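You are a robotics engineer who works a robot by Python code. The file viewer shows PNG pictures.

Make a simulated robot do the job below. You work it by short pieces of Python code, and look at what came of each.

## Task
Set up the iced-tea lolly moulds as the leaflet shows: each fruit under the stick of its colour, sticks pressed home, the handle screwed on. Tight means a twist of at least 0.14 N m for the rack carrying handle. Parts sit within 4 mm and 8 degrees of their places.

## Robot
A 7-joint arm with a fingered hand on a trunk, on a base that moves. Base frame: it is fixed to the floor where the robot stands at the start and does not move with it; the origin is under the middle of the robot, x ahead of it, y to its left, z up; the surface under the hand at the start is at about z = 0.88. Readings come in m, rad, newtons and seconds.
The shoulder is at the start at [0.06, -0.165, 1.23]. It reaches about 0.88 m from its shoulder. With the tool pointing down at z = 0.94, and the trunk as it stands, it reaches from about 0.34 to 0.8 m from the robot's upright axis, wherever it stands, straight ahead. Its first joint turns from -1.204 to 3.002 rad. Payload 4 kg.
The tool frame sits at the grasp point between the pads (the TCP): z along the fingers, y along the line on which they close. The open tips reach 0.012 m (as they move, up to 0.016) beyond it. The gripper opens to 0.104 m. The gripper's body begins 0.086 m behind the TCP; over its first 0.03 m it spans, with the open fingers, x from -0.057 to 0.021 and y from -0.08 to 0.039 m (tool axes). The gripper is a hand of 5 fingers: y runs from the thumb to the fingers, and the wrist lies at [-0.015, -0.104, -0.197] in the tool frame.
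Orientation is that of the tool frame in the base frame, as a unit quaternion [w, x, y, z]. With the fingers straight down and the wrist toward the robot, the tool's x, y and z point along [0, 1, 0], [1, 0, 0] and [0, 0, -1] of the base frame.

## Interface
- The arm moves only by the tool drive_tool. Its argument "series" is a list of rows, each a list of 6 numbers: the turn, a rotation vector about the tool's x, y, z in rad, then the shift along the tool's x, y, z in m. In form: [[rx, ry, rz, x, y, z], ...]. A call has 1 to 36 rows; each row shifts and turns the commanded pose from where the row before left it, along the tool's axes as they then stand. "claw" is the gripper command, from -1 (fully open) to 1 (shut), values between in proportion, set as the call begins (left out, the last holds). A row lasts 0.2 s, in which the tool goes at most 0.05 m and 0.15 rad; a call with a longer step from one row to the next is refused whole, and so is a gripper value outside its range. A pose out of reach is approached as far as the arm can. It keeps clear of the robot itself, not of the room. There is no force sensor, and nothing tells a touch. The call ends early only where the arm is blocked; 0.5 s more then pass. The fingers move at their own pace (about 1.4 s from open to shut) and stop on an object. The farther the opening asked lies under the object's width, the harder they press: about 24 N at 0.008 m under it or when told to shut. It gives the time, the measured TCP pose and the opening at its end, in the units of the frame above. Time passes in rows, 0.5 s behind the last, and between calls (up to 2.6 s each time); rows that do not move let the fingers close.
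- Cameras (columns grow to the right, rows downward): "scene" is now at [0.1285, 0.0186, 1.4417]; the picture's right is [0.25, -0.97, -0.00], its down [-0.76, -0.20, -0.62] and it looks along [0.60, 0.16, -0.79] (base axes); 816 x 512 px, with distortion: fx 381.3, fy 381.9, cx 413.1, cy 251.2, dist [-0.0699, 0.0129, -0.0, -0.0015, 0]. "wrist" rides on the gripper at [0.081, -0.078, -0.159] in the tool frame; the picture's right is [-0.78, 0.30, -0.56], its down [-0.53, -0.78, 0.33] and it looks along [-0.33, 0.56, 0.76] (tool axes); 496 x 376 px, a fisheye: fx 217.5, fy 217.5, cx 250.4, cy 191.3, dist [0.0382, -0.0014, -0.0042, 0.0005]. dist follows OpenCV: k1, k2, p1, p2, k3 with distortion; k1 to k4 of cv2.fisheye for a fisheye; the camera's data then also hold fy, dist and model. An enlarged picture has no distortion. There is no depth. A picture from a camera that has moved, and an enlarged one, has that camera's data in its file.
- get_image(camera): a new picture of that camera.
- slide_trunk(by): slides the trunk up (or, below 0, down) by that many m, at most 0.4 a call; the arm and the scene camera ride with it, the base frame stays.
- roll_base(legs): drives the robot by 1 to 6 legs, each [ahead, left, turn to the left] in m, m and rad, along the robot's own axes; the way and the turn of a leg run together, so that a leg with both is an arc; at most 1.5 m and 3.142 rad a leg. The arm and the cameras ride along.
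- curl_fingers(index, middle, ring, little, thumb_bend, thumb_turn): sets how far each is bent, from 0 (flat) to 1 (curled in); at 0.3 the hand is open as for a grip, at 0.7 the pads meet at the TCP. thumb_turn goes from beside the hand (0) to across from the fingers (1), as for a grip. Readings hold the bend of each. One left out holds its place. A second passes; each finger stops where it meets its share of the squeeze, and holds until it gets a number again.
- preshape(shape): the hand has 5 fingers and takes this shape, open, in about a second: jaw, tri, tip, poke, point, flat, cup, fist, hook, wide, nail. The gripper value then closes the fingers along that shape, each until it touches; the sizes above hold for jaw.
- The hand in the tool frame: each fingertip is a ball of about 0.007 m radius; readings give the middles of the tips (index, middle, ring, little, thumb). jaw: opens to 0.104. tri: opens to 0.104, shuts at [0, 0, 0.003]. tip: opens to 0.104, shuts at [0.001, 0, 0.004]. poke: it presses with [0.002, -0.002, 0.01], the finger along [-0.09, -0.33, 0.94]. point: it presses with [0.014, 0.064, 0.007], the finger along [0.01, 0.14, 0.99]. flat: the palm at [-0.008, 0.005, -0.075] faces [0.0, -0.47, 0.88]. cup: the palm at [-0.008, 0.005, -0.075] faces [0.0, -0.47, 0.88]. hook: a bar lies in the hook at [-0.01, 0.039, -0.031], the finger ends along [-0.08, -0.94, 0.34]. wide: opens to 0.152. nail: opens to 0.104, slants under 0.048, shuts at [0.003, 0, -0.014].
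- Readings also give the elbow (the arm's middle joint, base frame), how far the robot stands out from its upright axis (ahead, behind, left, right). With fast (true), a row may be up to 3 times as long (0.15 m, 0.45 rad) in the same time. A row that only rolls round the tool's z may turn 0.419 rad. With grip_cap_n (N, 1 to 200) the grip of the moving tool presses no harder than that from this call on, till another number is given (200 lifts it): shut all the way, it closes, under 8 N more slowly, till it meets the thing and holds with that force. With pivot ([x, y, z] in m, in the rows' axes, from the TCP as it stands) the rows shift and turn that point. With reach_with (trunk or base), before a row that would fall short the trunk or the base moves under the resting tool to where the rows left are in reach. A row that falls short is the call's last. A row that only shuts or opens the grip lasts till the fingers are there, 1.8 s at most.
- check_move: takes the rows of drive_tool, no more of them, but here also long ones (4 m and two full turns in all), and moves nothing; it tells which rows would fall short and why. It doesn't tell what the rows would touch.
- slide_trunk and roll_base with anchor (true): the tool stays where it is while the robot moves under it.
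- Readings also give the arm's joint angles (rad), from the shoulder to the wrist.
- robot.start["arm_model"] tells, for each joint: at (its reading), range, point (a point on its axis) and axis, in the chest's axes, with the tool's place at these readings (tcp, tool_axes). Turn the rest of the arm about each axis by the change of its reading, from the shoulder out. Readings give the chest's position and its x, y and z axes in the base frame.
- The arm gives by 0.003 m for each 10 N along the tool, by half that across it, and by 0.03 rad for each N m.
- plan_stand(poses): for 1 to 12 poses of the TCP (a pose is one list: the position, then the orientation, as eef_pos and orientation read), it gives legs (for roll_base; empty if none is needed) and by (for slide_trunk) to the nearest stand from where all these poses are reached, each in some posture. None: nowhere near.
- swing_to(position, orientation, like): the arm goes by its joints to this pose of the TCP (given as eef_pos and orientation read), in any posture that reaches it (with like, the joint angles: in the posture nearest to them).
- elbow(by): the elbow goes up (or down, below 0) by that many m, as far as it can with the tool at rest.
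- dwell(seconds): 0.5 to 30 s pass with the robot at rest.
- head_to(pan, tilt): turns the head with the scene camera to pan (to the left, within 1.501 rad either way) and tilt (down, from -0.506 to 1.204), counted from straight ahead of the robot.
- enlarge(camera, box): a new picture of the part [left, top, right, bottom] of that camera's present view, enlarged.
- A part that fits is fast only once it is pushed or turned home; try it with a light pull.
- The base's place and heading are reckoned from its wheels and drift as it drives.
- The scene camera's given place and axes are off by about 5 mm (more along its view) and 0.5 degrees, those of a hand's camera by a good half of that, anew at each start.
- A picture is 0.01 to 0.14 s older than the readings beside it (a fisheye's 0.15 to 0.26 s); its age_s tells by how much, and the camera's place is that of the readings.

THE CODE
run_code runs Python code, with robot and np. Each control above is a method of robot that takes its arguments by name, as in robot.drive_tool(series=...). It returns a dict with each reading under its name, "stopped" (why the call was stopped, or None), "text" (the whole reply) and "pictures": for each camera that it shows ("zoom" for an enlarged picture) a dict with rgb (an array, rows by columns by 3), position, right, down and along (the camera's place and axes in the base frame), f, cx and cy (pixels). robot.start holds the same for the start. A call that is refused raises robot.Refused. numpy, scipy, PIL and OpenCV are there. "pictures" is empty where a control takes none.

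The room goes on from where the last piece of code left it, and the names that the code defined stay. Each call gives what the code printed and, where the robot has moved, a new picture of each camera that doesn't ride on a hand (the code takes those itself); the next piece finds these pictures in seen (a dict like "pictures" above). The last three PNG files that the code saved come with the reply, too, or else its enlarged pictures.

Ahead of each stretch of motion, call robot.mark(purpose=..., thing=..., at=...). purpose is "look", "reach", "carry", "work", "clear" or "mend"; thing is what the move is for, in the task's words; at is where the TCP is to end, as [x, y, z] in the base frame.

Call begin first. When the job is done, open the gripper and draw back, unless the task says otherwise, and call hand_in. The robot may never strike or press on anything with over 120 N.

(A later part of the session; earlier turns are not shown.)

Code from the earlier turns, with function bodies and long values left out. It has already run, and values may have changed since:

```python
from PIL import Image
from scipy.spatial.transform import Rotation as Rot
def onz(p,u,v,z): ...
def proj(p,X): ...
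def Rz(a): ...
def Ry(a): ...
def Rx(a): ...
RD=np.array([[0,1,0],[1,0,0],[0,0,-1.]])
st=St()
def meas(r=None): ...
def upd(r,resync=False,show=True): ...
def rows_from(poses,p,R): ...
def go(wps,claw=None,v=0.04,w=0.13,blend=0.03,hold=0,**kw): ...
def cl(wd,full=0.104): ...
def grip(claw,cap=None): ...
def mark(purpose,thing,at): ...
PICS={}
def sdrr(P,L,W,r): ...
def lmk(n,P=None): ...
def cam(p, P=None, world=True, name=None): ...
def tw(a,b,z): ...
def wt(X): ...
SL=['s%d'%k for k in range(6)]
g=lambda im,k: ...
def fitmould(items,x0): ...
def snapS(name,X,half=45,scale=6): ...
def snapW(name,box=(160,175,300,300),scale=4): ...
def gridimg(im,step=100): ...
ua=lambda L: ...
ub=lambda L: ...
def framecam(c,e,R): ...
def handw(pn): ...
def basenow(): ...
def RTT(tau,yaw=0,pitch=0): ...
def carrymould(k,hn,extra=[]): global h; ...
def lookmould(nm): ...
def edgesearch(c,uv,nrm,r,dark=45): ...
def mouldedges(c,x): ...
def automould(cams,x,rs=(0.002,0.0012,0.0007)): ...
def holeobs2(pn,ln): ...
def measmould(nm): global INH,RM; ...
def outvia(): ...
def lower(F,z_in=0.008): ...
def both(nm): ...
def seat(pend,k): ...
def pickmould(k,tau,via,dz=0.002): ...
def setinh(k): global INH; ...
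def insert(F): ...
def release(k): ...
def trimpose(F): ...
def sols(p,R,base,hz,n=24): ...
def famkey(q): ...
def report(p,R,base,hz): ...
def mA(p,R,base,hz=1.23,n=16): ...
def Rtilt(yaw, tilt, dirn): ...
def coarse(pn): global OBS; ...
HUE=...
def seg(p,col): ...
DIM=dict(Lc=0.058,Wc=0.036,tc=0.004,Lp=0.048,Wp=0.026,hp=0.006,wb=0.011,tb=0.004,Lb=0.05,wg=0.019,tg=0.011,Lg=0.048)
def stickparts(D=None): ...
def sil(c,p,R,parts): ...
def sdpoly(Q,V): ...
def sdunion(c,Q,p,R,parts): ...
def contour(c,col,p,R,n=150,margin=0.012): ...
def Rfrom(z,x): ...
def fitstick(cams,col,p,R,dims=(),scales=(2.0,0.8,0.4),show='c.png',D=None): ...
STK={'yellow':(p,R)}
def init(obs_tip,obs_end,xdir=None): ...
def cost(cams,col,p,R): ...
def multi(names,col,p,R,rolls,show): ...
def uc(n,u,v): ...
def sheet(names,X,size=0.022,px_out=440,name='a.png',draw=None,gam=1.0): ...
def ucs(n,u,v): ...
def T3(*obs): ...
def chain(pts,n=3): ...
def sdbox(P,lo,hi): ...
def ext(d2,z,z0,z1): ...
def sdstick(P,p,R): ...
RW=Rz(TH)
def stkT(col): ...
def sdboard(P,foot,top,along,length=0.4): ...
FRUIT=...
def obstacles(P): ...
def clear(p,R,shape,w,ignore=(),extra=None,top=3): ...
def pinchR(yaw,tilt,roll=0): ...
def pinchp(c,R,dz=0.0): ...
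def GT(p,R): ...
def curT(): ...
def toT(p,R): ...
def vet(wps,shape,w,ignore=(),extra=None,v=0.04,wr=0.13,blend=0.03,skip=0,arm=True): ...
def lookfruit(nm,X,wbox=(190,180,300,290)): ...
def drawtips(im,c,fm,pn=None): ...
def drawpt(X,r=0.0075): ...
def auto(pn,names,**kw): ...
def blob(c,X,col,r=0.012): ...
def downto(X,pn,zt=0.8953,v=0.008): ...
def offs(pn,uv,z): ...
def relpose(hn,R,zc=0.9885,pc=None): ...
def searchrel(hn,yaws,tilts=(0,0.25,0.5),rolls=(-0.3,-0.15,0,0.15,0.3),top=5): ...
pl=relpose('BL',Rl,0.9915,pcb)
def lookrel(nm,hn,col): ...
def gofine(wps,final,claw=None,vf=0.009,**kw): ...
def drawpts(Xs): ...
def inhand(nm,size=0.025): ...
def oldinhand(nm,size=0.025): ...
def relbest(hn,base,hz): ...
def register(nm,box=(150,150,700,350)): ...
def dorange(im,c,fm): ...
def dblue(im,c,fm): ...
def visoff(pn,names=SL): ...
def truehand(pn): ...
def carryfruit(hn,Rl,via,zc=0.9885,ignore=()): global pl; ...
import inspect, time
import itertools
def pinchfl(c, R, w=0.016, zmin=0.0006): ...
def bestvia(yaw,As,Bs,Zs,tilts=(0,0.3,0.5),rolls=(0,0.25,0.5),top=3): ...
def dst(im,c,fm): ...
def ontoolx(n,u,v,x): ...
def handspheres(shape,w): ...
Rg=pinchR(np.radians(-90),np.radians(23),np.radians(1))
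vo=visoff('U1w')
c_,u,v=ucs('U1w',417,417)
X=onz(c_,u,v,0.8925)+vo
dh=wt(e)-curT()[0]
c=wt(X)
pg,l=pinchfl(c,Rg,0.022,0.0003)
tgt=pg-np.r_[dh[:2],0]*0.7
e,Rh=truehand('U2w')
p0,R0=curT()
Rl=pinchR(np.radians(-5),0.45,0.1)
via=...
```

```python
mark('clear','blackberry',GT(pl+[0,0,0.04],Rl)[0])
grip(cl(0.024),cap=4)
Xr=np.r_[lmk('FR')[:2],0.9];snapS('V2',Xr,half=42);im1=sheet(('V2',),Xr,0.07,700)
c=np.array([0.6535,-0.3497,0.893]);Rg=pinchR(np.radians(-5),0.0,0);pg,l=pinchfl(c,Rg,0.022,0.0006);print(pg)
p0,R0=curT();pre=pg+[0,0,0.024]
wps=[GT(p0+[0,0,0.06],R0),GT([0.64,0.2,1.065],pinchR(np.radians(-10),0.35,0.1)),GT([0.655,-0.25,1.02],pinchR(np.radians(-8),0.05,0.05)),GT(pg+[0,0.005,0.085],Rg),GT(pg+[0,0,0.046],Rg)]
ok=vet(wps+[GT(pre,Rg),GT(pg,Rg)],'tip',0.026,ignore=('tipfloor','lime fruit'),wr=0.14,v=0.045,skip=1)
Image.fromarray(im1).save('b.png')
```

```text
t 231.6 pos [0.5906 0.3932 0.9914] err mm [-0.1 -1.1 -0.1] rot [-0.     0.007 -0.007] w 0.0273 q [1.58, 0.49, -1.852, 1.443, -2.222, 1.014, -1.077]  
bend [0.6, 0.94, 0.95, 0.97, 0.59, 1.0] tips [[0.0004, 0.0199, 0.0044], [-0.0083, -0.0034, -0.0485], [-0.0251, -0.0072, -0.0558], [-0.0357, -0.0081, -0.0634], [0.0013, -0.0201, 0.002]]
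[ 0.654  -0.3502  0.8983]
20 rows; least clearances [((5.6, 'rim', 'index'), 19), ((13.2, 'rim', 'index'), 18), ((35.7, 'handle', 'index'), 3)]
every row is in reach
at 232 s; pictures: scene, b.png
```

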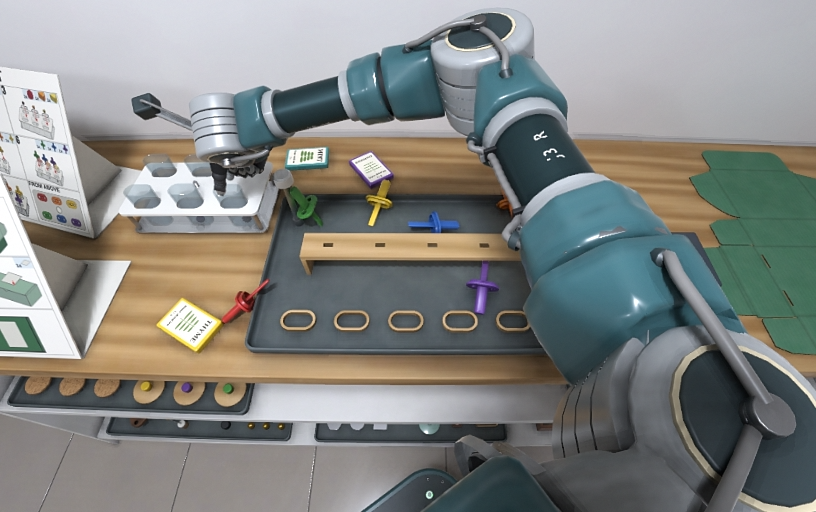

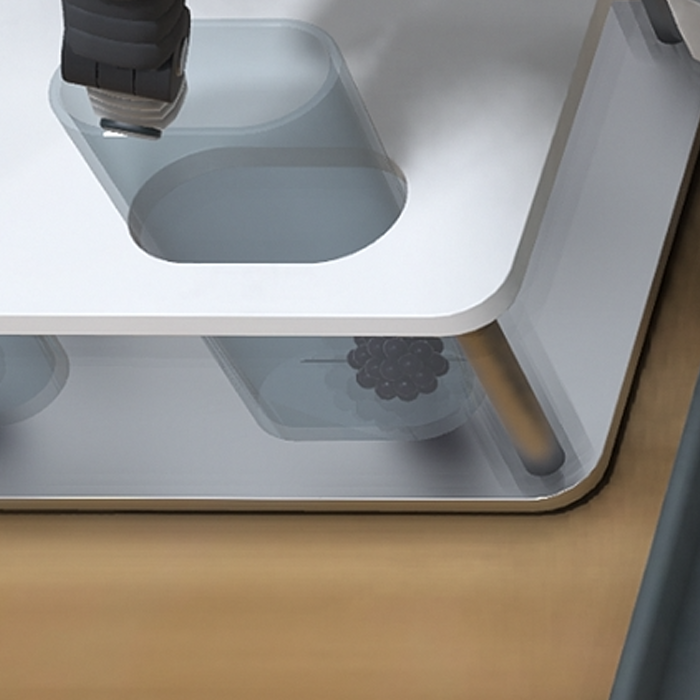

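```python
mark('reach','lime',GT(pg,Rg)[0])
gofine(wps,[GT(pre,Rg)],w=0.14,v=0.045)
Xb=tw(*c)
snapS('W1',Xb,half=42);snapW('W1w',(195,185,301,291),6);snapW('W1x',(130,130,380,340),3);print(auto('W1x',SL))
LP=np.array([tw(*p) for p in [(0.6614,-0.3411,0.8987),(0.646,-0.349,0.8987),(0.660,-0.3595,0.8987)]])
Image.fromarray(sheet(('W1','W1w'),Xb,0.035,800,draw=drawpts(LP),gam=0.7)).save('a.png')
```

```text
t 236.6 pos [ 0.6858 -0.2724  0.9209] err mm [-2.7 -1.1 -1.4] rot [ 0.004  0.004 -0.004] w 0.0262 q [1.78, 1.984, -2.131, 1.78, -2.229, 0.721, -2.307]  
[]
at 237 s; pictures: scene, a.png
```

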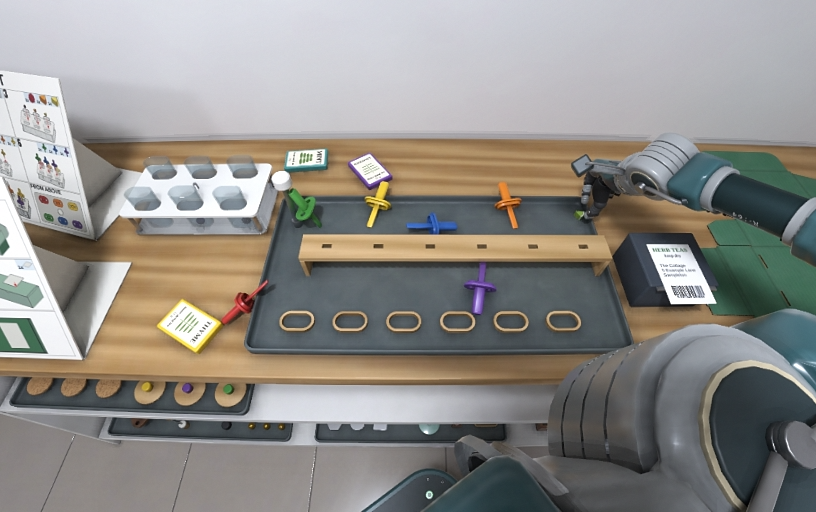

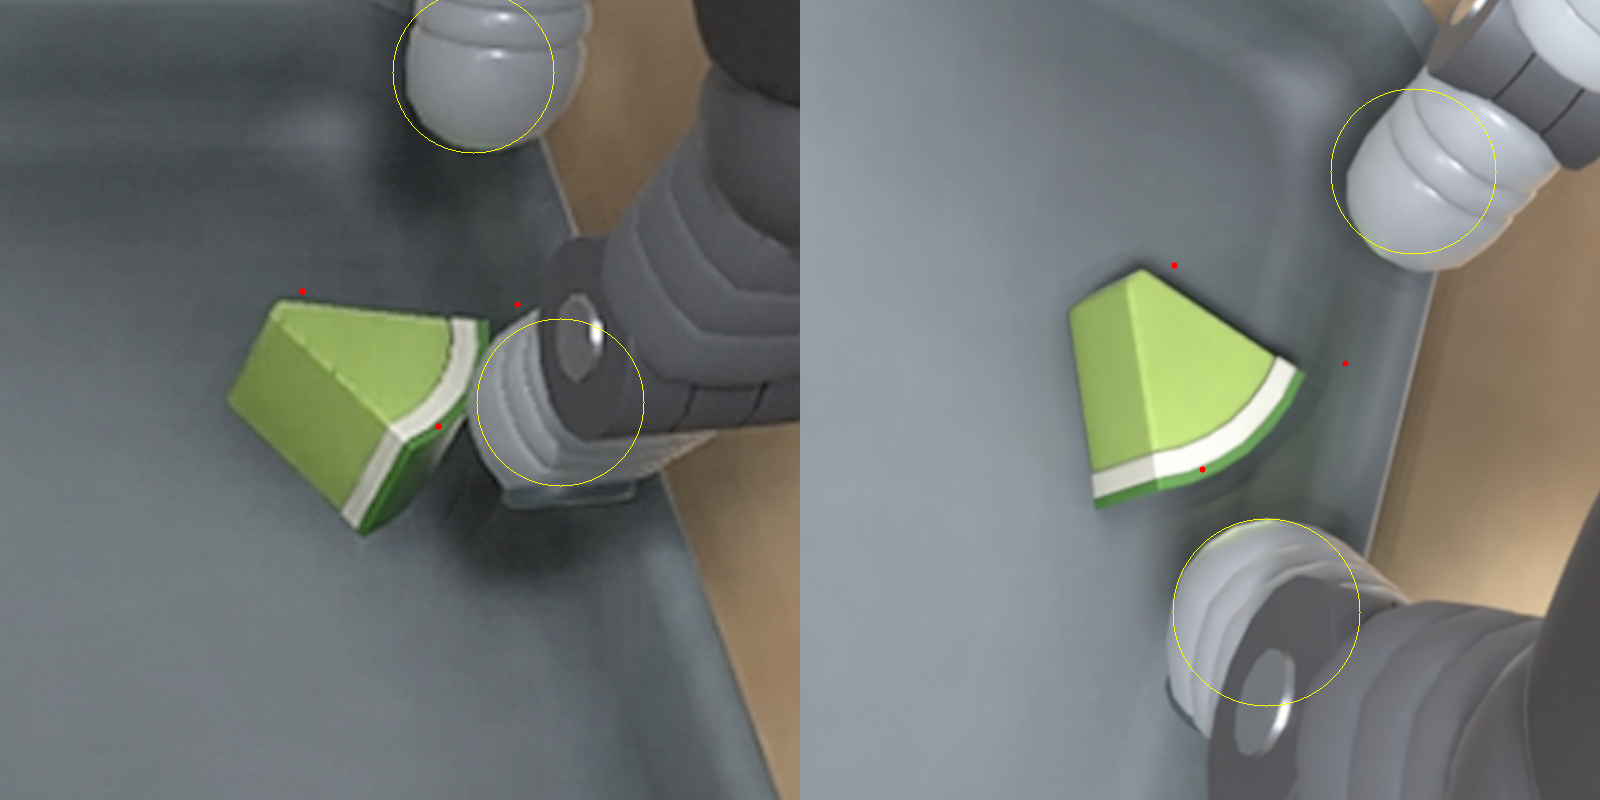

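```python
pts={}
for nm,a,b in (('apex',(277,302),(335,273)),('front',(409,446),(360,490)),('back',(490,322),(505,375)),('apexb',(228,402),(270,315)),('frontb',(363,535),(297,508)),('index',(485,72),(620,192)),('thumb',(552,402),(462,615))):
    pts[nm],er=T3(('W1',*a),('W1w',*b));print(nm,pts[nm],er)
print('cmd',curT()[0],'handw',wt(handw('W1w')[0]),'meas',toT(*meas())[0],st.r['fingertips'])
for nm,b in (('apex',(335,273)),('front',(360,490)),('back',(505,375))): print(nm,wt(onz(*ucs('W1w',*b),0.8987)))
```

```text
apex [ 0.6582 -0.3371  0.901 ] 0.2
front [ 0.6425 -0.345   0.9003] 0.1
back [ 0.6569 -0.3555  0.9   ] 0.2
apexb [ 0.6572 -0.337   0.889 ] 0.1
frontb [ 0.6428 -0.3454  0.8881] 0.1
index [ 0.667  -0.3505  0.9207] 0.2
thumb [ 0.6307 -0.347   0.9197] 0.2
cmd [ 0.654  -0.3502  0.9223] handw [ 0.6506 -0.3517  0.9213] meas [ 0.6511 -0.351   0.9209] [[0.0012, 0.0193, 0.0039], [-0.0082, -0.004, -0.0471], [-0.0254, -0.0071, -0.0551], [-0.0371, -0.0083, -0.0625], [0.0013, -0.0201, 0.002]]
apex [ 0.6592 -0.3379  0.8987]
front [ 0.643  -0.3458  0.8987]
back [ 0.6574 -0.3559  0.8987]
at 237 s; pictures: none, as the robot has not moved
```

```python
p0,R0=curT();tgt=p0+[0.0005,0.0026,-0.0240]
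go([GT(tgt+[0,0,0.013],Rg),GT(tgt,Rg)],v=0.007,blend=0.002)
snapS('W2',Xb,half=42);snapW('W2w',(195,185,301,291),6)
Image.fromarray(sheet(('W2','W2w'),Xb,0.035,800,gam=0.7)).save('a.png');print(st.r['fingertips'])
```

```text
t 237.8 pos [ 0.6861 -0.2705  0.8977] err mm [-2.6 -1.9 -0.6] rot [ 0.006  0.003 -0.007] w 0.0262 q [1.817, 1.957, -2.229, 1.751, -2.288, 0.67, -2.241]  
[[0.0012, 0.0193, 0.0039], [-0.0082, -0.004, -0.0471], [-0.0254, -0.0071, -0.0551], [-0.0371, -0.0083, -0.0625], [0.0013, -0.0201, 0.002]]
at 238 s; pictures: scene, a.png
```

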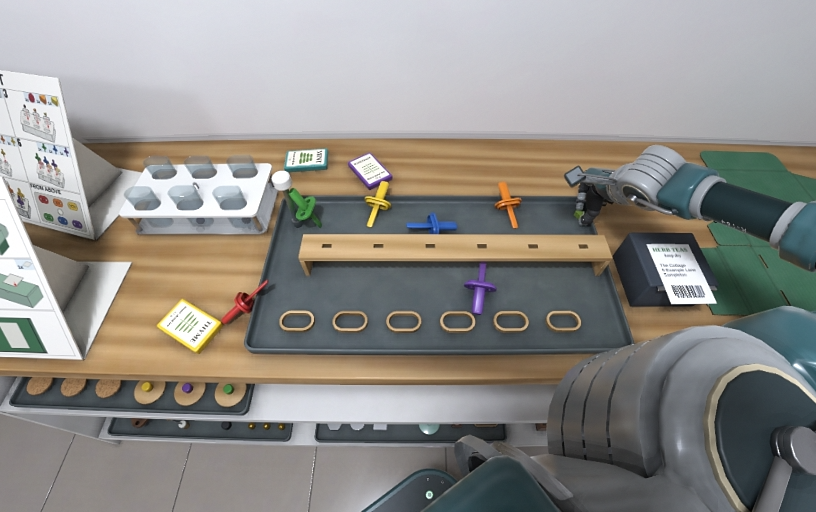

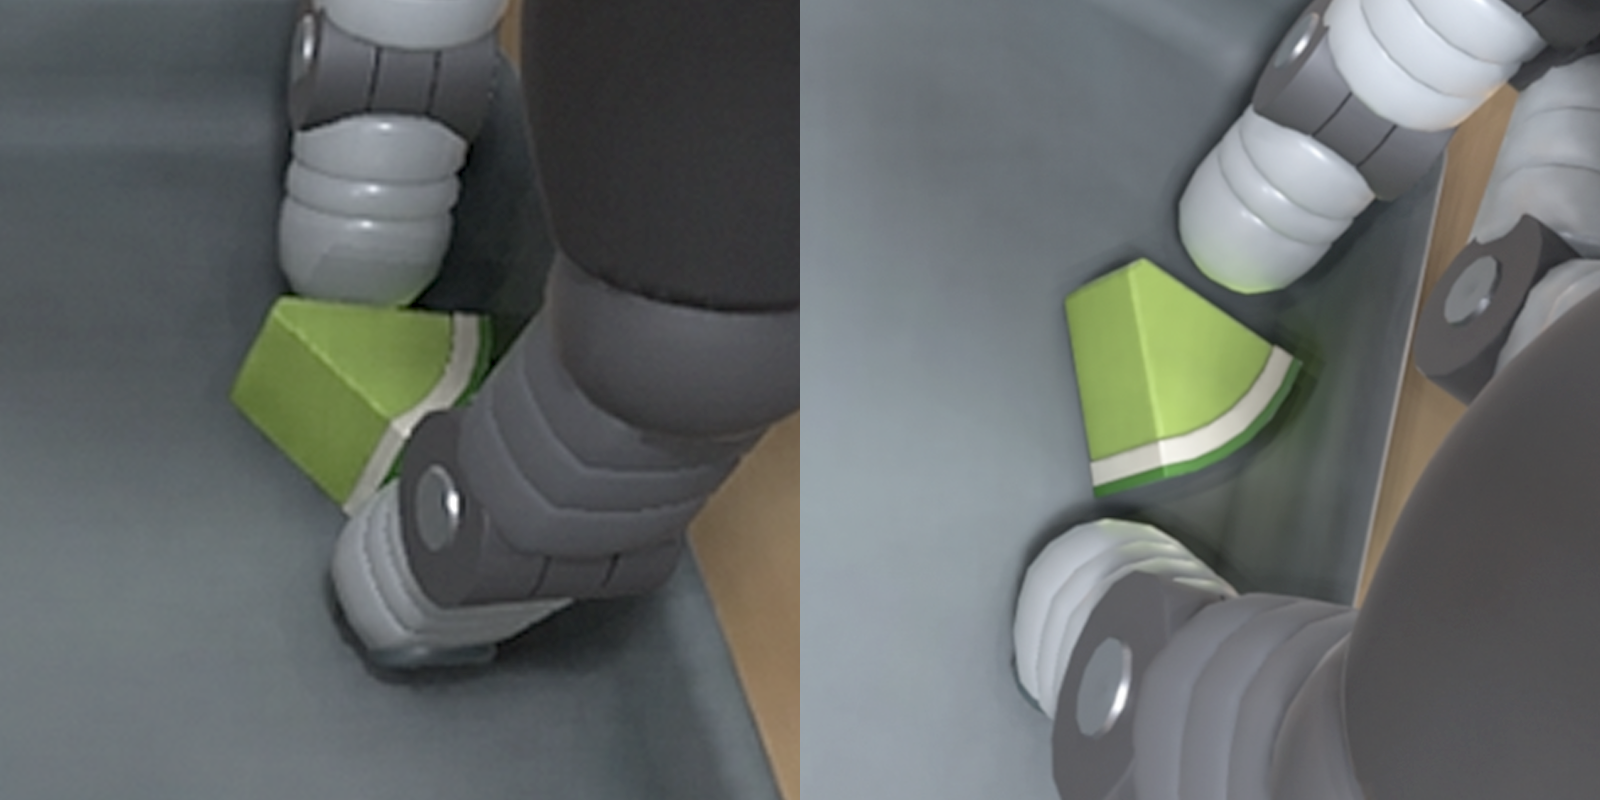

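```python
r=grip(1,cap=4)
FRUIT.pop('lime')
Rl=pinchR(np.radians(22),0.5,-0.15)
mark('carry','lime',GT(relpose('FL',Rl),Rl)[0])
p0,R0=curT()
go([GT(p0+[0,0.002,0.025],Rg)],v=0.009,blend=0.003)
Image.fromarray(inhand('W3w')).save('a.png');print(st.r['fingertips'])
```

```text
t 239.3 pos [ 0.6866 -0.2702  0.8982] err mm [-2.1 -1.6 -0.1] rot [ 0.006  0.    -0.007] w 0.0106 q [1.817, 1.957, -2.229, 1.749, -2.288, 0.668, -2.241]  
bend [0.66, 0.96, 0.98, 0.99, 0.64, 1.0] tips [[0.0009, 0.0108, 0.0042], [-0.0078, -0.0038, -0.051], [-0.0253, -0.007, -0.0593], [-0.0369, -0.0076, -0.0651], [0.0, -0.0159, 0.0032]]
t 241.2 pos [ 0.6864 -0.2686  0.9227] err mm [-2.1 -1.9 -0.6] rot [ 0.006  0.003 -0.007] w 0.0071 q [1.782, 1.974, -2.131, 1.784, -2.234, 0.73, -2.292]  
[[0.0013, 0.0112, 0.0046], [-0.0076, -0.0031, -0.054], [-0.0243, -0.0062, -0.062], [-0.0359, -0.0071, -0.0666], [0.0, -0.0159, 0.0032]]
at 241 s; pictures: scene, a.png
```

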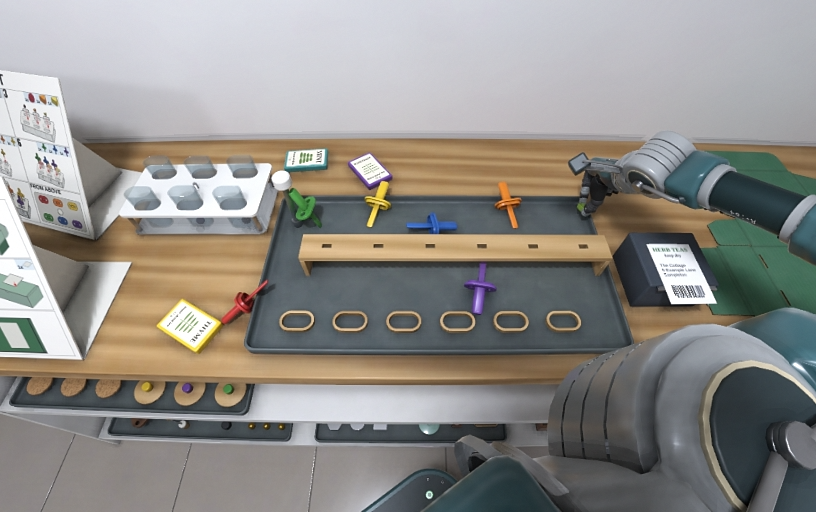

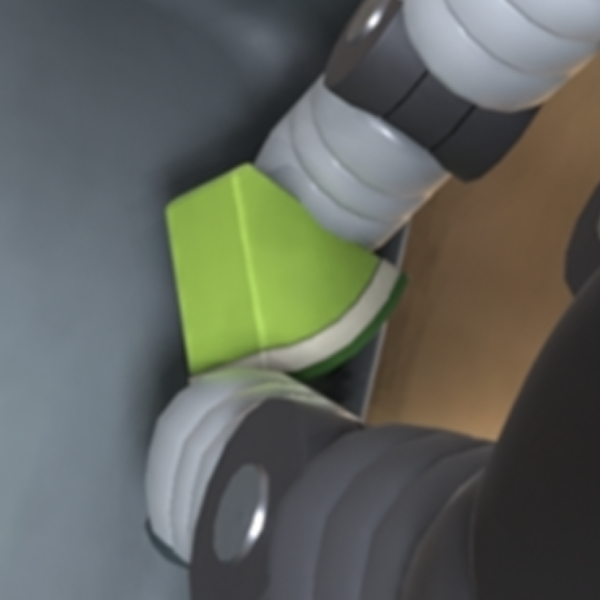

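```python
pcb=np.array([0.0,-0.0015,0.006])
via=[GT(p0+[-0.005,0.03,0.09],Rg),GT([0.6,0.0,1.03],pinchR(np.radians(0),0.25,0.05)),GT([0.57,0.25,1.04],pinchR(np.radians(10),0.5,0)),GT([0.58,0.45,1.03],pinchR(np.radians(20),0.52,-0.12))]
carryfruit('FL',Rl,via,zc=0.9895)
print(st.r['fingertips'])
HUE['lime']=(88,25,0.35)
lookrel('X1','FL','lime')
```

```text
25 rows; least clearances [((4.9, 'mould FL', 'thumb'), 24), ((22.7, 'mould FL', 'thumb'), 23), ((27.5, 'handle', 'index'), 15)]
every row is in reach

t 248.0 pos [0.5721 0.5614 0.9983] err mm [ 1.3 -2.4  3.4] rot [ 0.003  0.003 -0.004] w 0.0088 q [1.496, 0.063, -1.878, 0.812, -2.183, 0.595, -1.464]  
[[0.0013, 0.0112, 0.0046], [-0.0076, -0.0031, -0.054], [-0.0251, -0.0065, -0.0605], [-0.0363, -0.0066, -0.0674], [0.0002, -0.0149, 0.0033]]
X1 fruit not seen
by the hand [ 3.7 -2.4 14. ]
at 248 s; pictures: scene, a.png
```

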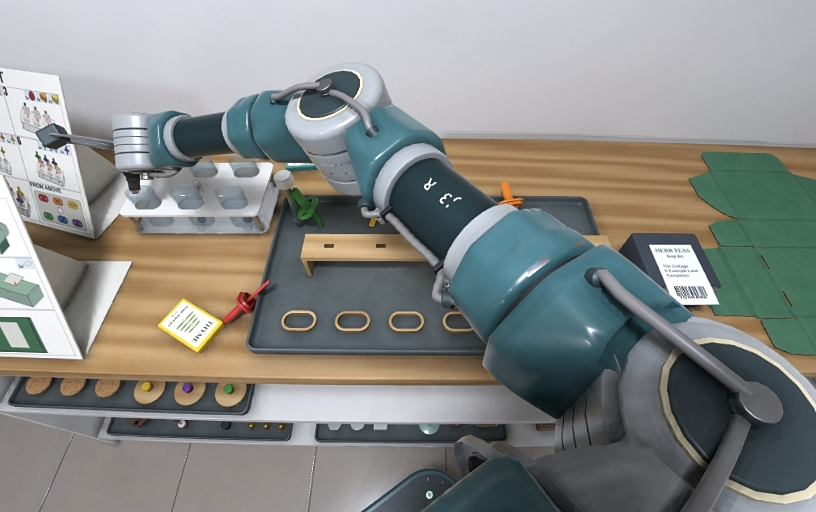

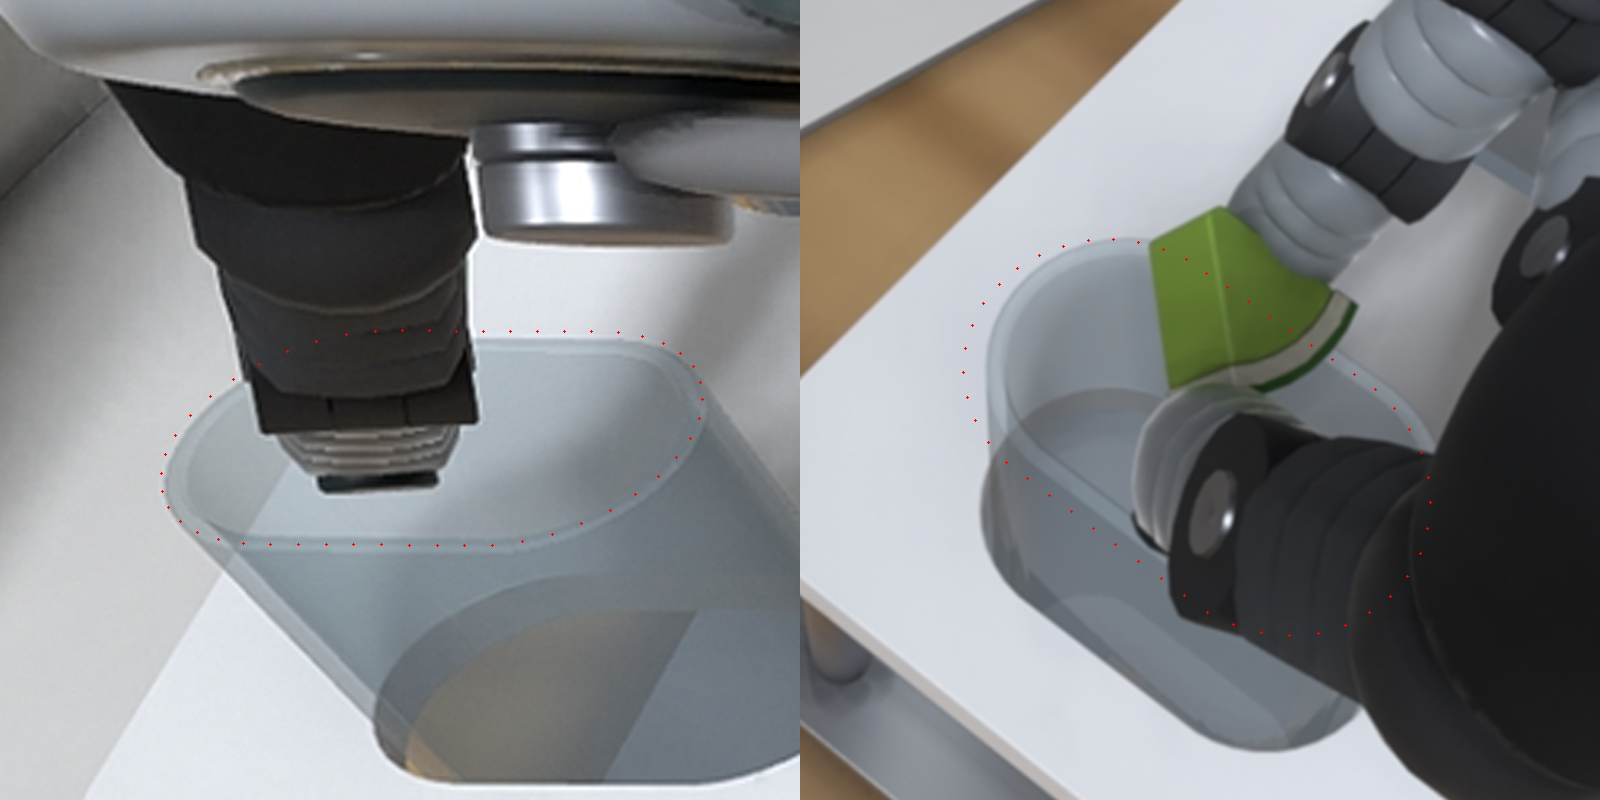

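```python
pl=pl+[-0.003,0.001,-0.0045]
go([GT(pl,Rl)],v=0.003)
lookrel('X2','FL','lime')
```

```text
t 249.0 pos [0.5673 0.5618 0.9927] err mm [-0.4 -2.7  2.3] rot [ 0.003  0.003 -0.004] w 0.0088 q [1.491, 0.061, -1.881, 0.82, -2.206, 0.597, -1.438]  
X2 fruit not seen
by the hand [-2.7 -1.1  9.9]
at 249 s; pictures: scene, a.png
```

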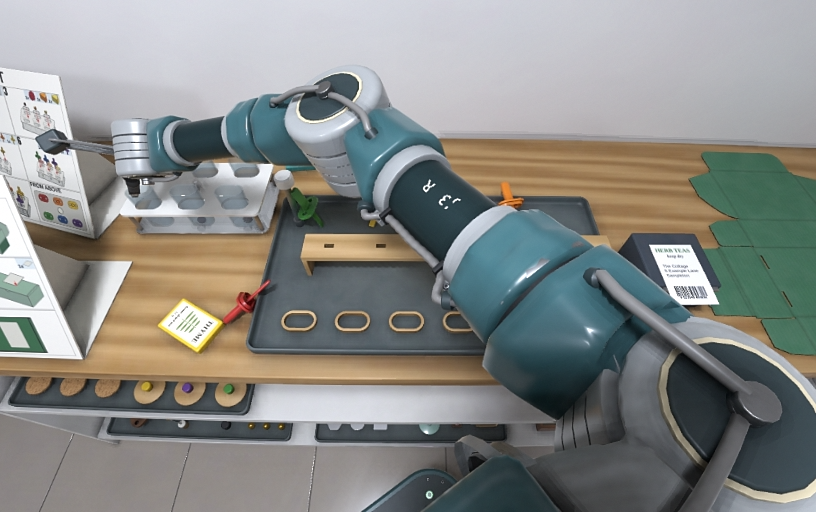

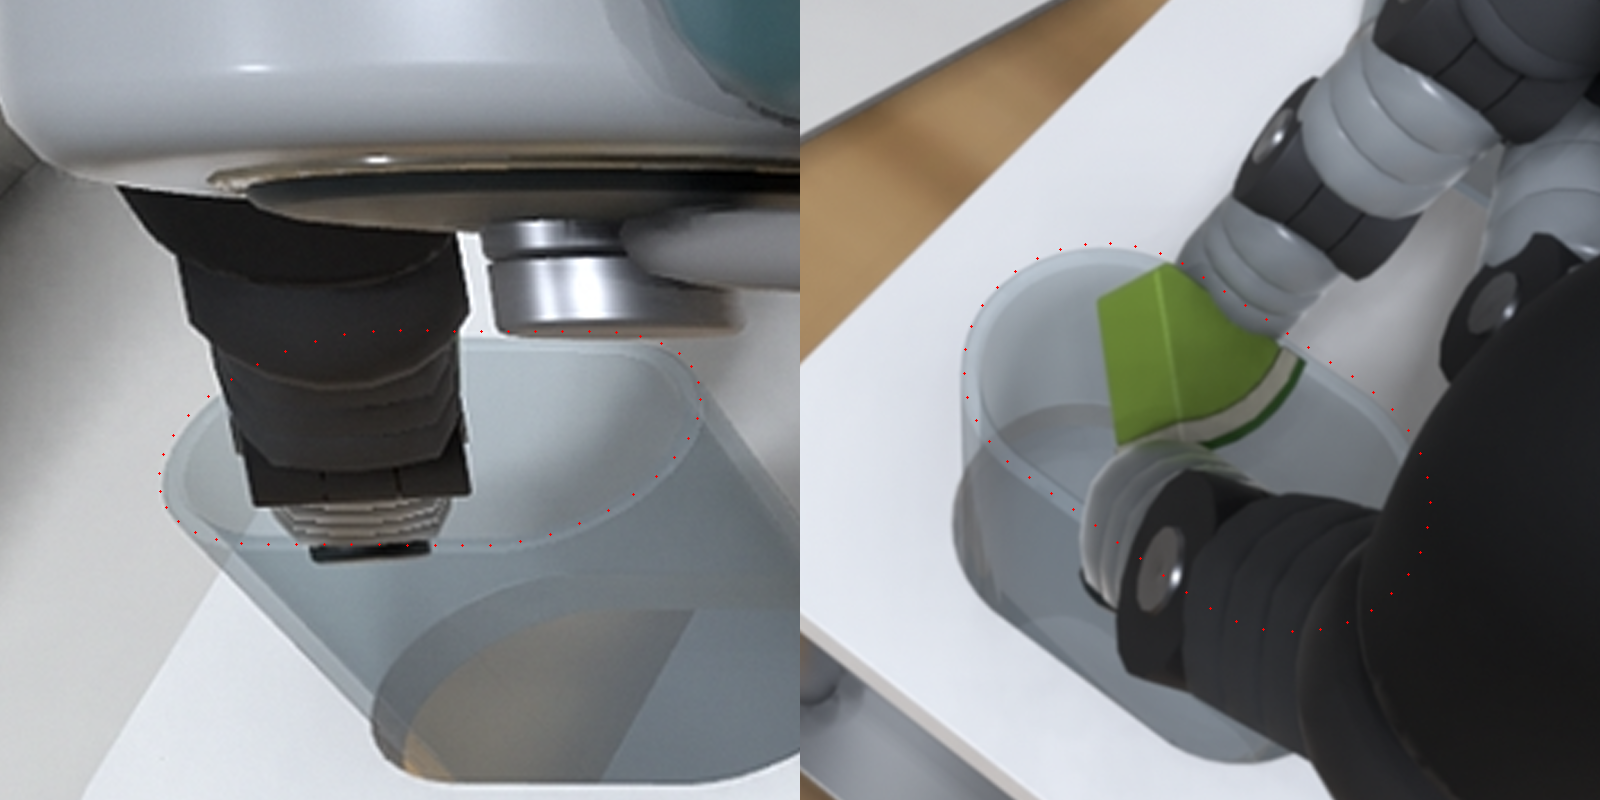

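```python
mark('clear','lime',GT(pl+[0,0,0.04],Rl)[0])
grip(cl(0.025),cap=4)
Xr=np.r_[lmk('FL')[:2],0.92];snapS('X3',Xr,half=42);snapW('X3w',(170,170,310,310));Image.fromarray(sheet(('X3','X3w'),Xr,0.07,800)).save('a.png')
```

```text
t 250.5 pos [0.5674 0.5618 0.9927] err mm [-0.3 -2.7  2.3] rot [ 0.003  0.003 -0.004] w 0.0244 q [1.491, 0.061, -1.881, 0.82, -2.206, 0.597, -1.438]  
bend [0.59, 0.94, 0.96, 0.97, 0.61, 1.0] tips [[0.0002, 0.0203, 0.0043], [-0.0093, -0.0047, -0.0479], [-0.025, -0.0064, -0.0566], [-0.0365, -0.0087, -0.0617], [-0.0005, -0.0218, 0.0027]]
at 250 s; pictures: scene, a.png
```

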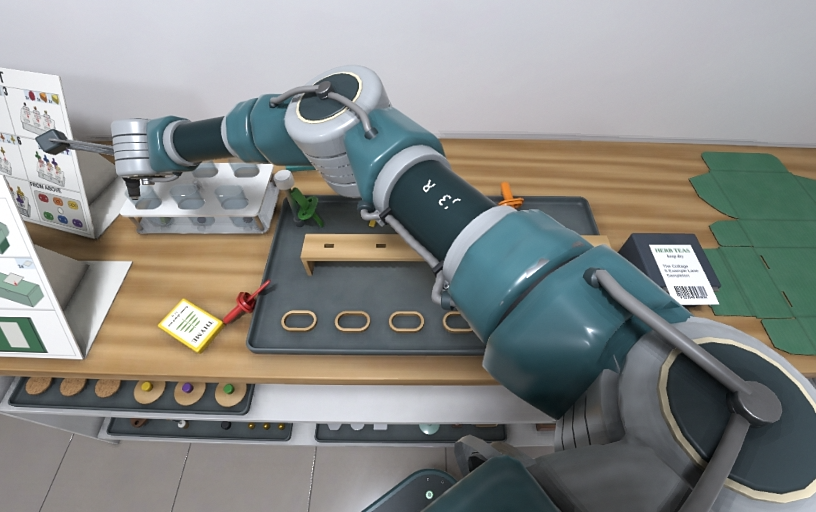

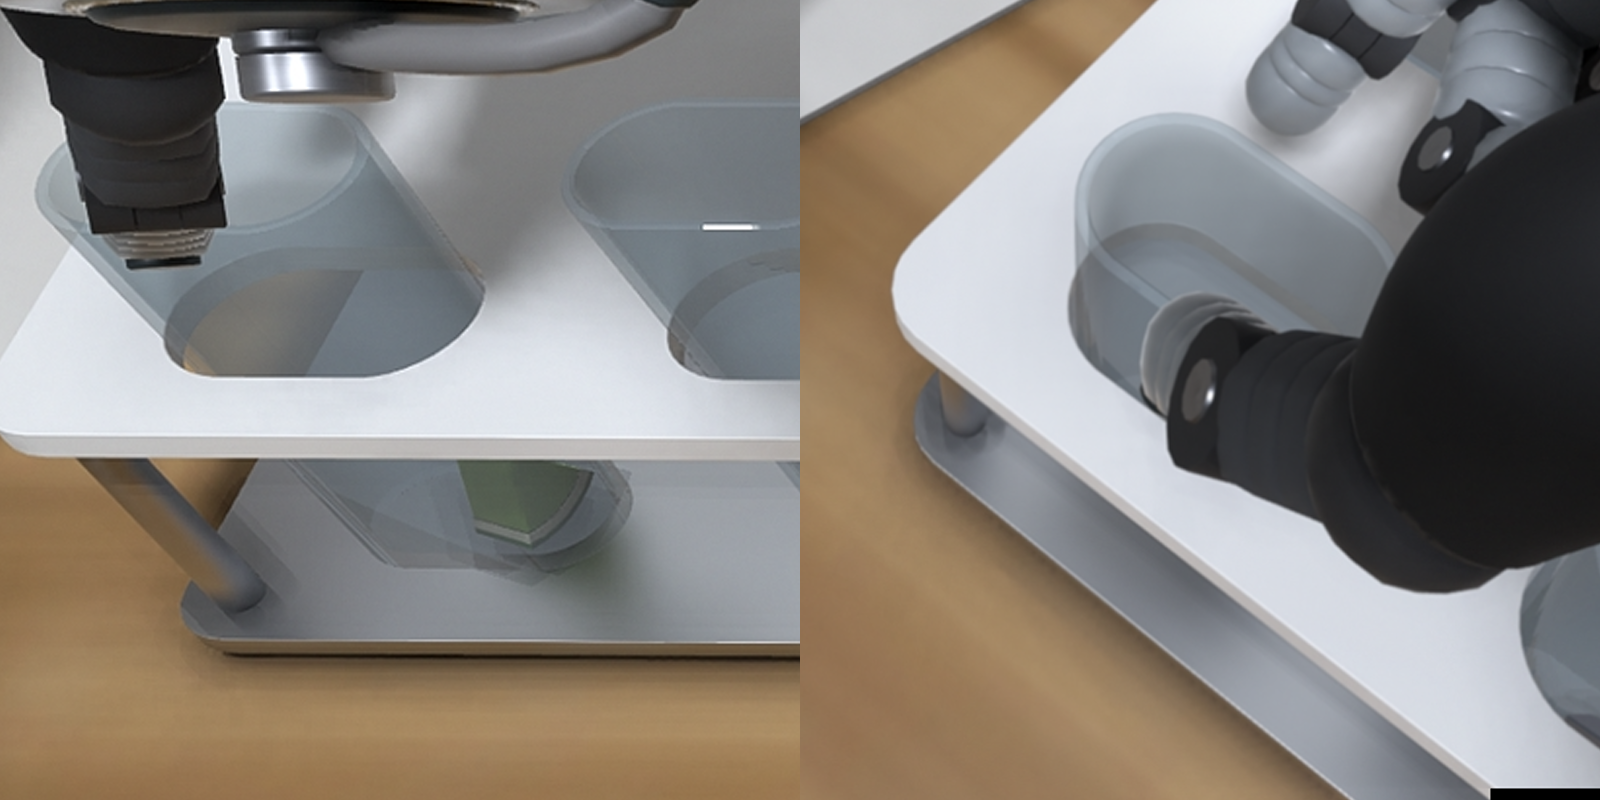

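```python
def views(X,k=4,size=0.06,px=450,cams=None):
    out=[]
    for n,p in PICS.items():
        c=cam(n);d=(X-c['position'])@c['along']
        if d<0.05: continue
        u,v=proj(c,X)[0];h,w=c['rgb'].shape[:2];s=c['f']/d;m=min(size*s*0.6,120)
        if m<u<w-m and m<v<h-m and c['rgb'][int(v),int(u)].max()>0: out.append((s,n))
    return [n for s,n in sorted(out)[::-1]]
for col in STK:
    p,R=stkT(col);print(col,p,R[:,2],R[:,0],views(STK[col][0])[:12])
Image.fromarray(np.vstack([sheet(views(STK[c][0])[:4],STK[c][0],0.075,450) for c in ('red','green')])).save('a.png')
```

```text
yellow [0.6736 0.0577 0.9025] [-0.914   0.287  -0.2868] [0.2967 0.9549 0.01  ] ['N3', 'N5', 'N4', 'MS2', 'H0w', 'MS3', 'J1w', 'C2b', 'D1', 'A1', 'J1', 'MS0']
green [0.6289 0.1863 0.9361] [-0.0409 -0.3474 -0.9368] [ 0.9919 -0.1267  0.0037] ['C2b', 'MS2', 'J1w', 'K1w', 'MS3', 'MW1', 'D1', 'A1', 'J1', 'MW0', 'A1w', 'G1b']
red [0.4491 0.2678 0.9052] [ 0.5857 -0.7356  0.3403] [-0.6915 -0.2346  0.6832] ['MW1', 'MS3', 'A1w', 'D1', 'A1', 'J1', 'MS1', 'R2s', 'MS0', 'P1', 'E2r', 'S1r']
blue [ 0.6131 -0.0497  0.9038] [-0.1739  0.9573  0.2311] [0.9841 0.1773 0.0063] ['S2w', 'S4w', 'S3w', 'S6w', 'S9w', 'S1x', 'L2w', 'S8w', 'P1w', 'I0w', 'S9', 'S8']
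purple [ 0.4837 -0.129   0.9029] [ 0.9487 -0.1703  0.2663] [-0.1769 -0.9842  0.0009] ['S9w', 'S3w', 'S2w', 'S4w', 'S5w', 'S1x', 'S8w', 'K0w', 'I0w', 'Q2w', 'U1', 'Q1w']
orange [ 0.6718 -0.2027  0.9025] [-0.914  -0.2307 -0.3337] [-0.2813  0.9531  0.1116] ['P1w', 'K0w', 'I0w', 'H0w', 'MS1', 'MS0', 'J1', 'J1w', 'P1', 'S0r']
at 250 s; pictures: a.png
```

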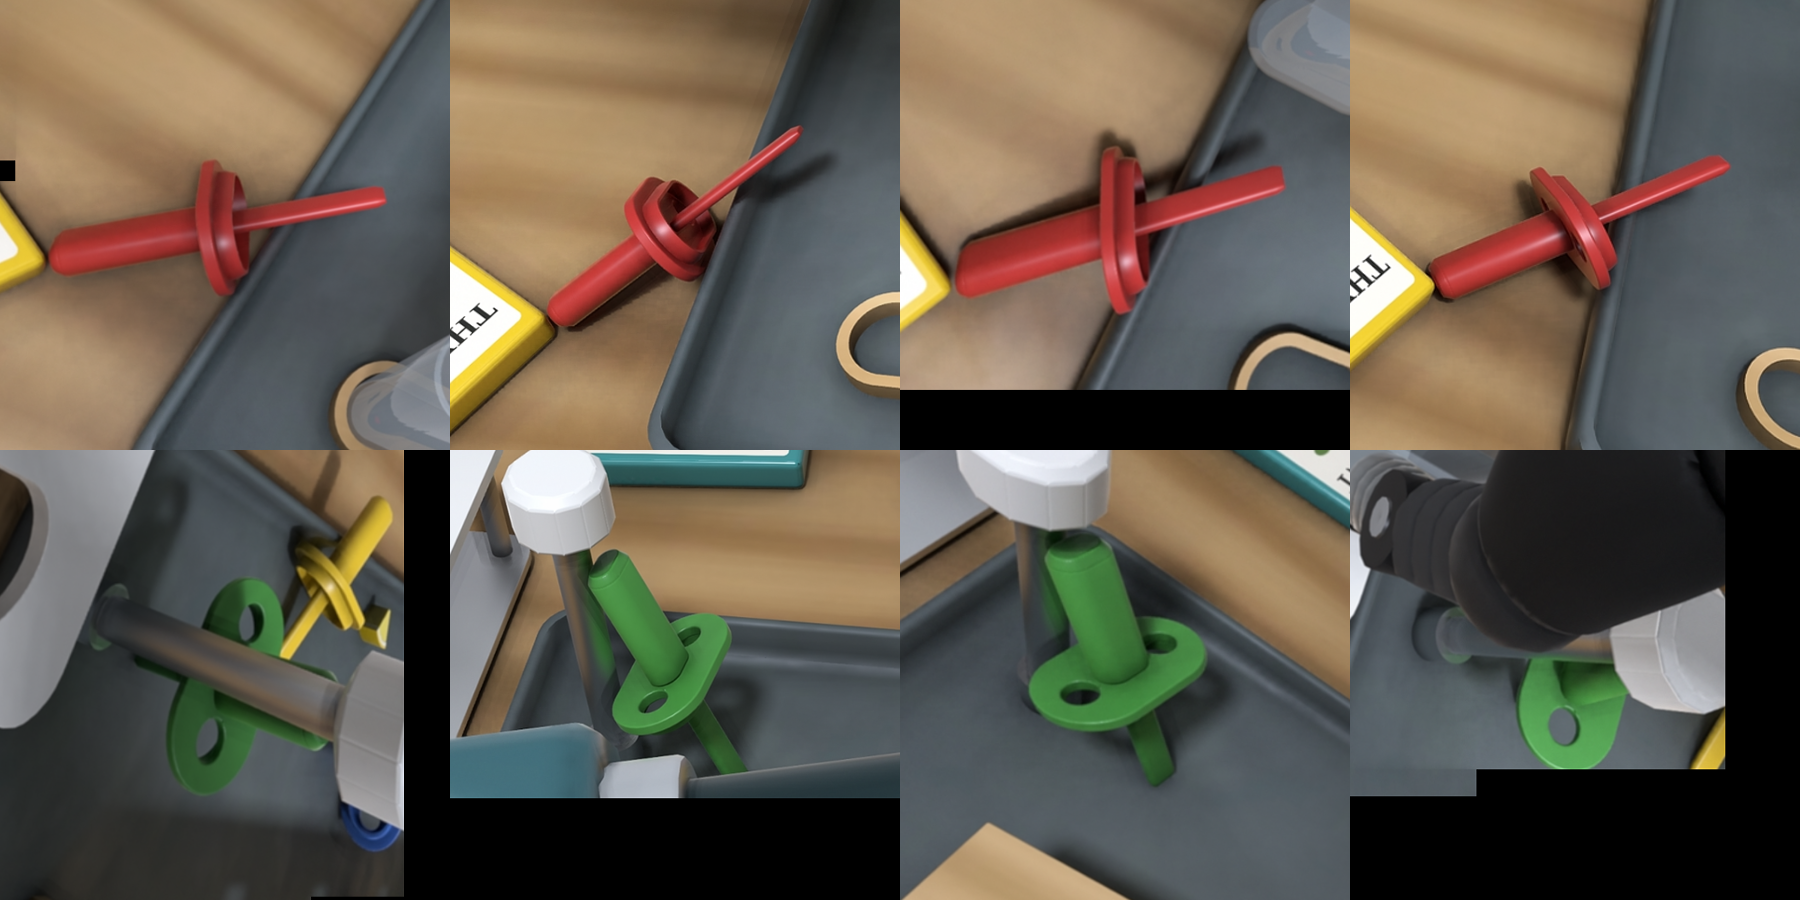

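```python
ORDER=['red','orange','yellow','green','blue','purple'];DEST=dict(zip(ORDER,['BL','BM','BR','FL','FM','FR']))
RIMZ=0.978
def seatT(col,flip=0):
    h=wt(lmk(DEST[col]));return np.array([h[0],h[1],RIMZ]),Rz(np.pi*flip)@np.array([[0,1,0],[1,0,0],[0,0,-1.]])
def graspS(al,th,s,ga=0):
    R=Rz(np.radians(al))@Ry(-np.radians(th))@Rx(np.radians(ga));return np.array([0,0,-s])-R@[0,-0.0005,0.003],R
def comp(A,B): return A[0]+A[1]@B[0],A[1]@B[1]
def gw(al): return 0.011+0.007*abs(np.sin(np.radians(al)))
class staged:
    def __init__(s,col,placed): s.col=col;s.placed=placed
    def __enter__(s):
        s.old=dict(STK)
        for c in ORDER[:ORDER.index(s.col)+s.placed]:
            p,R=seatT(c);STK[c]=(tw(*p),RW@R)
    def __exit__(s,*a): STK.update(s.old)
def selfclear(g_,w,shape='tri'):
    S,N=handspheres(shape,w);P=S[:,:3]@g_[1].T+g_[0];D=DIM
    d=np.min([ext(sdrr(P[:,:2],a,b,b/2),P[:,2],z0,z1) for a,b,z0,z1 in [(D['Lc'],D['Wc'],-D['tc'],0.006)]],0)-S[:,3]
    dg=ext(sdrr(P[:,:2],D['wg'],D['tg'],D['tg']/2),P[:,2],-D['Lg'],0)-S[:,3];dg=np.where(S[:,2]>-0.02,1,dg)
    return min(d.min(),dg.min())*1000
def ypr(R):
    M_=RD.T@R # Rz(-yaw) Ry(tilt) Rx(roll)
    e=Rot.from_matrix(M_).as_euler('ZYX',degrees=True);return (round(-e[0]),round(e[1]),round(e[2]))
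CAND={}
def searchgrasp(col,als,ths,ss,gas,shape='tri',cmin=0.0):
    out=[];P0=stkT(col)
    for al,th,s,ga in itertools.product(als,ths,ss,gas):
        g_=graspS(al,th,s,ga);pk=comp(P0,g_)
        if pk[1][2,2]>-0.3: continue
        w=gw(al)
        if selfclear(g_,w,shape)<1: continue
        with staged(col,0): c1=clear(*pk,shape,w+0.008,ignore=(col+' stick',),top=1)[0]
        if c1[0]<cmin: continue
        for fl in (0,1):
            pl=comp(seatT(col,fl),g_)
            with staged(col,1): c2=clear(*pl,shape,w+0.008,ignore=(col+' stick',),top=1)[0]
            if c2[0]>3: out.append(dict(al=al,th=th,s=s,ga=ga,fl=fl,pk=pk,pl=pl,c1=c1,c2=c2))
    return out
t0=time.time()
CAND['red']=searchgrasp('red',range(0,360,15),[t for t in range(-85,86,10) if abs(t)>50],(0.016,0.022,0.028),(-12,0,12),cmin=-1)
print(time.time()-t0,len(CAND['red']))
for d in sorted(CAND['red'],key=lambda d:abs(d['th']))[:60]: print(d['al'],d['th'],d['s'],d['ga'],d['fl'],'pick',ypr(d['pk'][1]),d['c1'],'place',ypr(d['pl'][1]),d['c2'])
```

```text
3.661369562149048 18
150 -55 0.022 0 1 pick (26, -53, -21) (-0.4, 'thyme', 'index') place (30, 55, 0) (7.6, 'mould BL', 'middle')
150 -55 0.022 12 1 pick (26, -53, -9) (1.0, 'floor', 'index') place (30, 55, 12) (5.4, 'mould BL', 'middle')
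135 -65 0.022 -12 1 pick (39, -45, -10) (-0.4, 'thyme', 'index') place (45, 65, -12) (8.6, 'mould BL', 'middle')
135 -65 0.022 0 1 pick (39, -45, 2) (-0.5, 'floor', 'index') place (45, 65, 0) (6.9, 'mould BL', 'middle')
150 -65 0.022 -12 1 pick (31, -44, -30) (-0.1, 'floor', 'thumb') place (30, 65, -12) (4.2, 'mould BM', 'little')
150 -65 0.022 0 1 pick (31, -44, -18) (1.9, 'thyme', 'index') place (30, 65, 0) (6.9, 'mould BL', 'middle')
150 -65 0.022 12 1 pick (31, -44, -6) (1.3, 'floor', 'index') place (30, 65, 12) (5.3, 'mould BL', 'middle')
165 -65 0.022 12 1 pick (23, -41, -24) (0.9, 'floor', 'thumb') place (15, 65, 12) (5.4, 'mould BL', 'middle')
120 -75 0.022 -12 1 pick (44, -34, 7) (-0.8, 'floor', 'index') place (60, 75, -12) (7.6, 'mould BL', 'middle')
135 -75 0.022 0 1 pick (39, -35, 2) (0.5, 'floor', 'index') place (45, 75, 0) (6.5, 'mould BL', 'middle')
150 -75 0.022 0 1 pick (34, -34, -15) (2.3, 'floor', 'thumb') place (30, 75, 0) (4.8, 'mould BR', 'palm')
150 -75 0.022 12 1 pick (34, -34, -3) (1.9, 'floor', 'index') place (30, 75, 12) (5.6, 'mould BL', 'middle')
150 -75 0.028 12 1 pick (34, -34, -3) (-0.2, 'thyme', 'index') place (30, 75, 12) (11.6, 'mould BL', 'middle')
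165 -75 0.022 12 1 pick (30, -33, -20) (1.3, 'floor', 'thumb') place (15, 75, 12) (4.1, 'mould BM', 'little')
165 -75 0.028 12 1 pick (30, -33, -20) (-0.8, 'thyme', 'index') place (15, 75, 12) (6.6, 'mould BM', 'little')
120 -85 0.022 -12 1 pick (40, -25, 5) (0.7, 'floor', 'index') place (60, 85, -12) (6.8, 'mould BL', 'middle')
135 -85 0.022 0 1 pick (39, -25, 2) (1.7, 'floor', 'index') place (45, 85, 0) (6.1, 'mould BR', 'palm')
135 -85 0.028 0 1 pick (39, -25, 2) (-0.3, 'floor', 'index') place (45, 85, 0) (8.5, 'mould BR', 'palm')
at 250 s; pictures: none, as the robot has not moved
```

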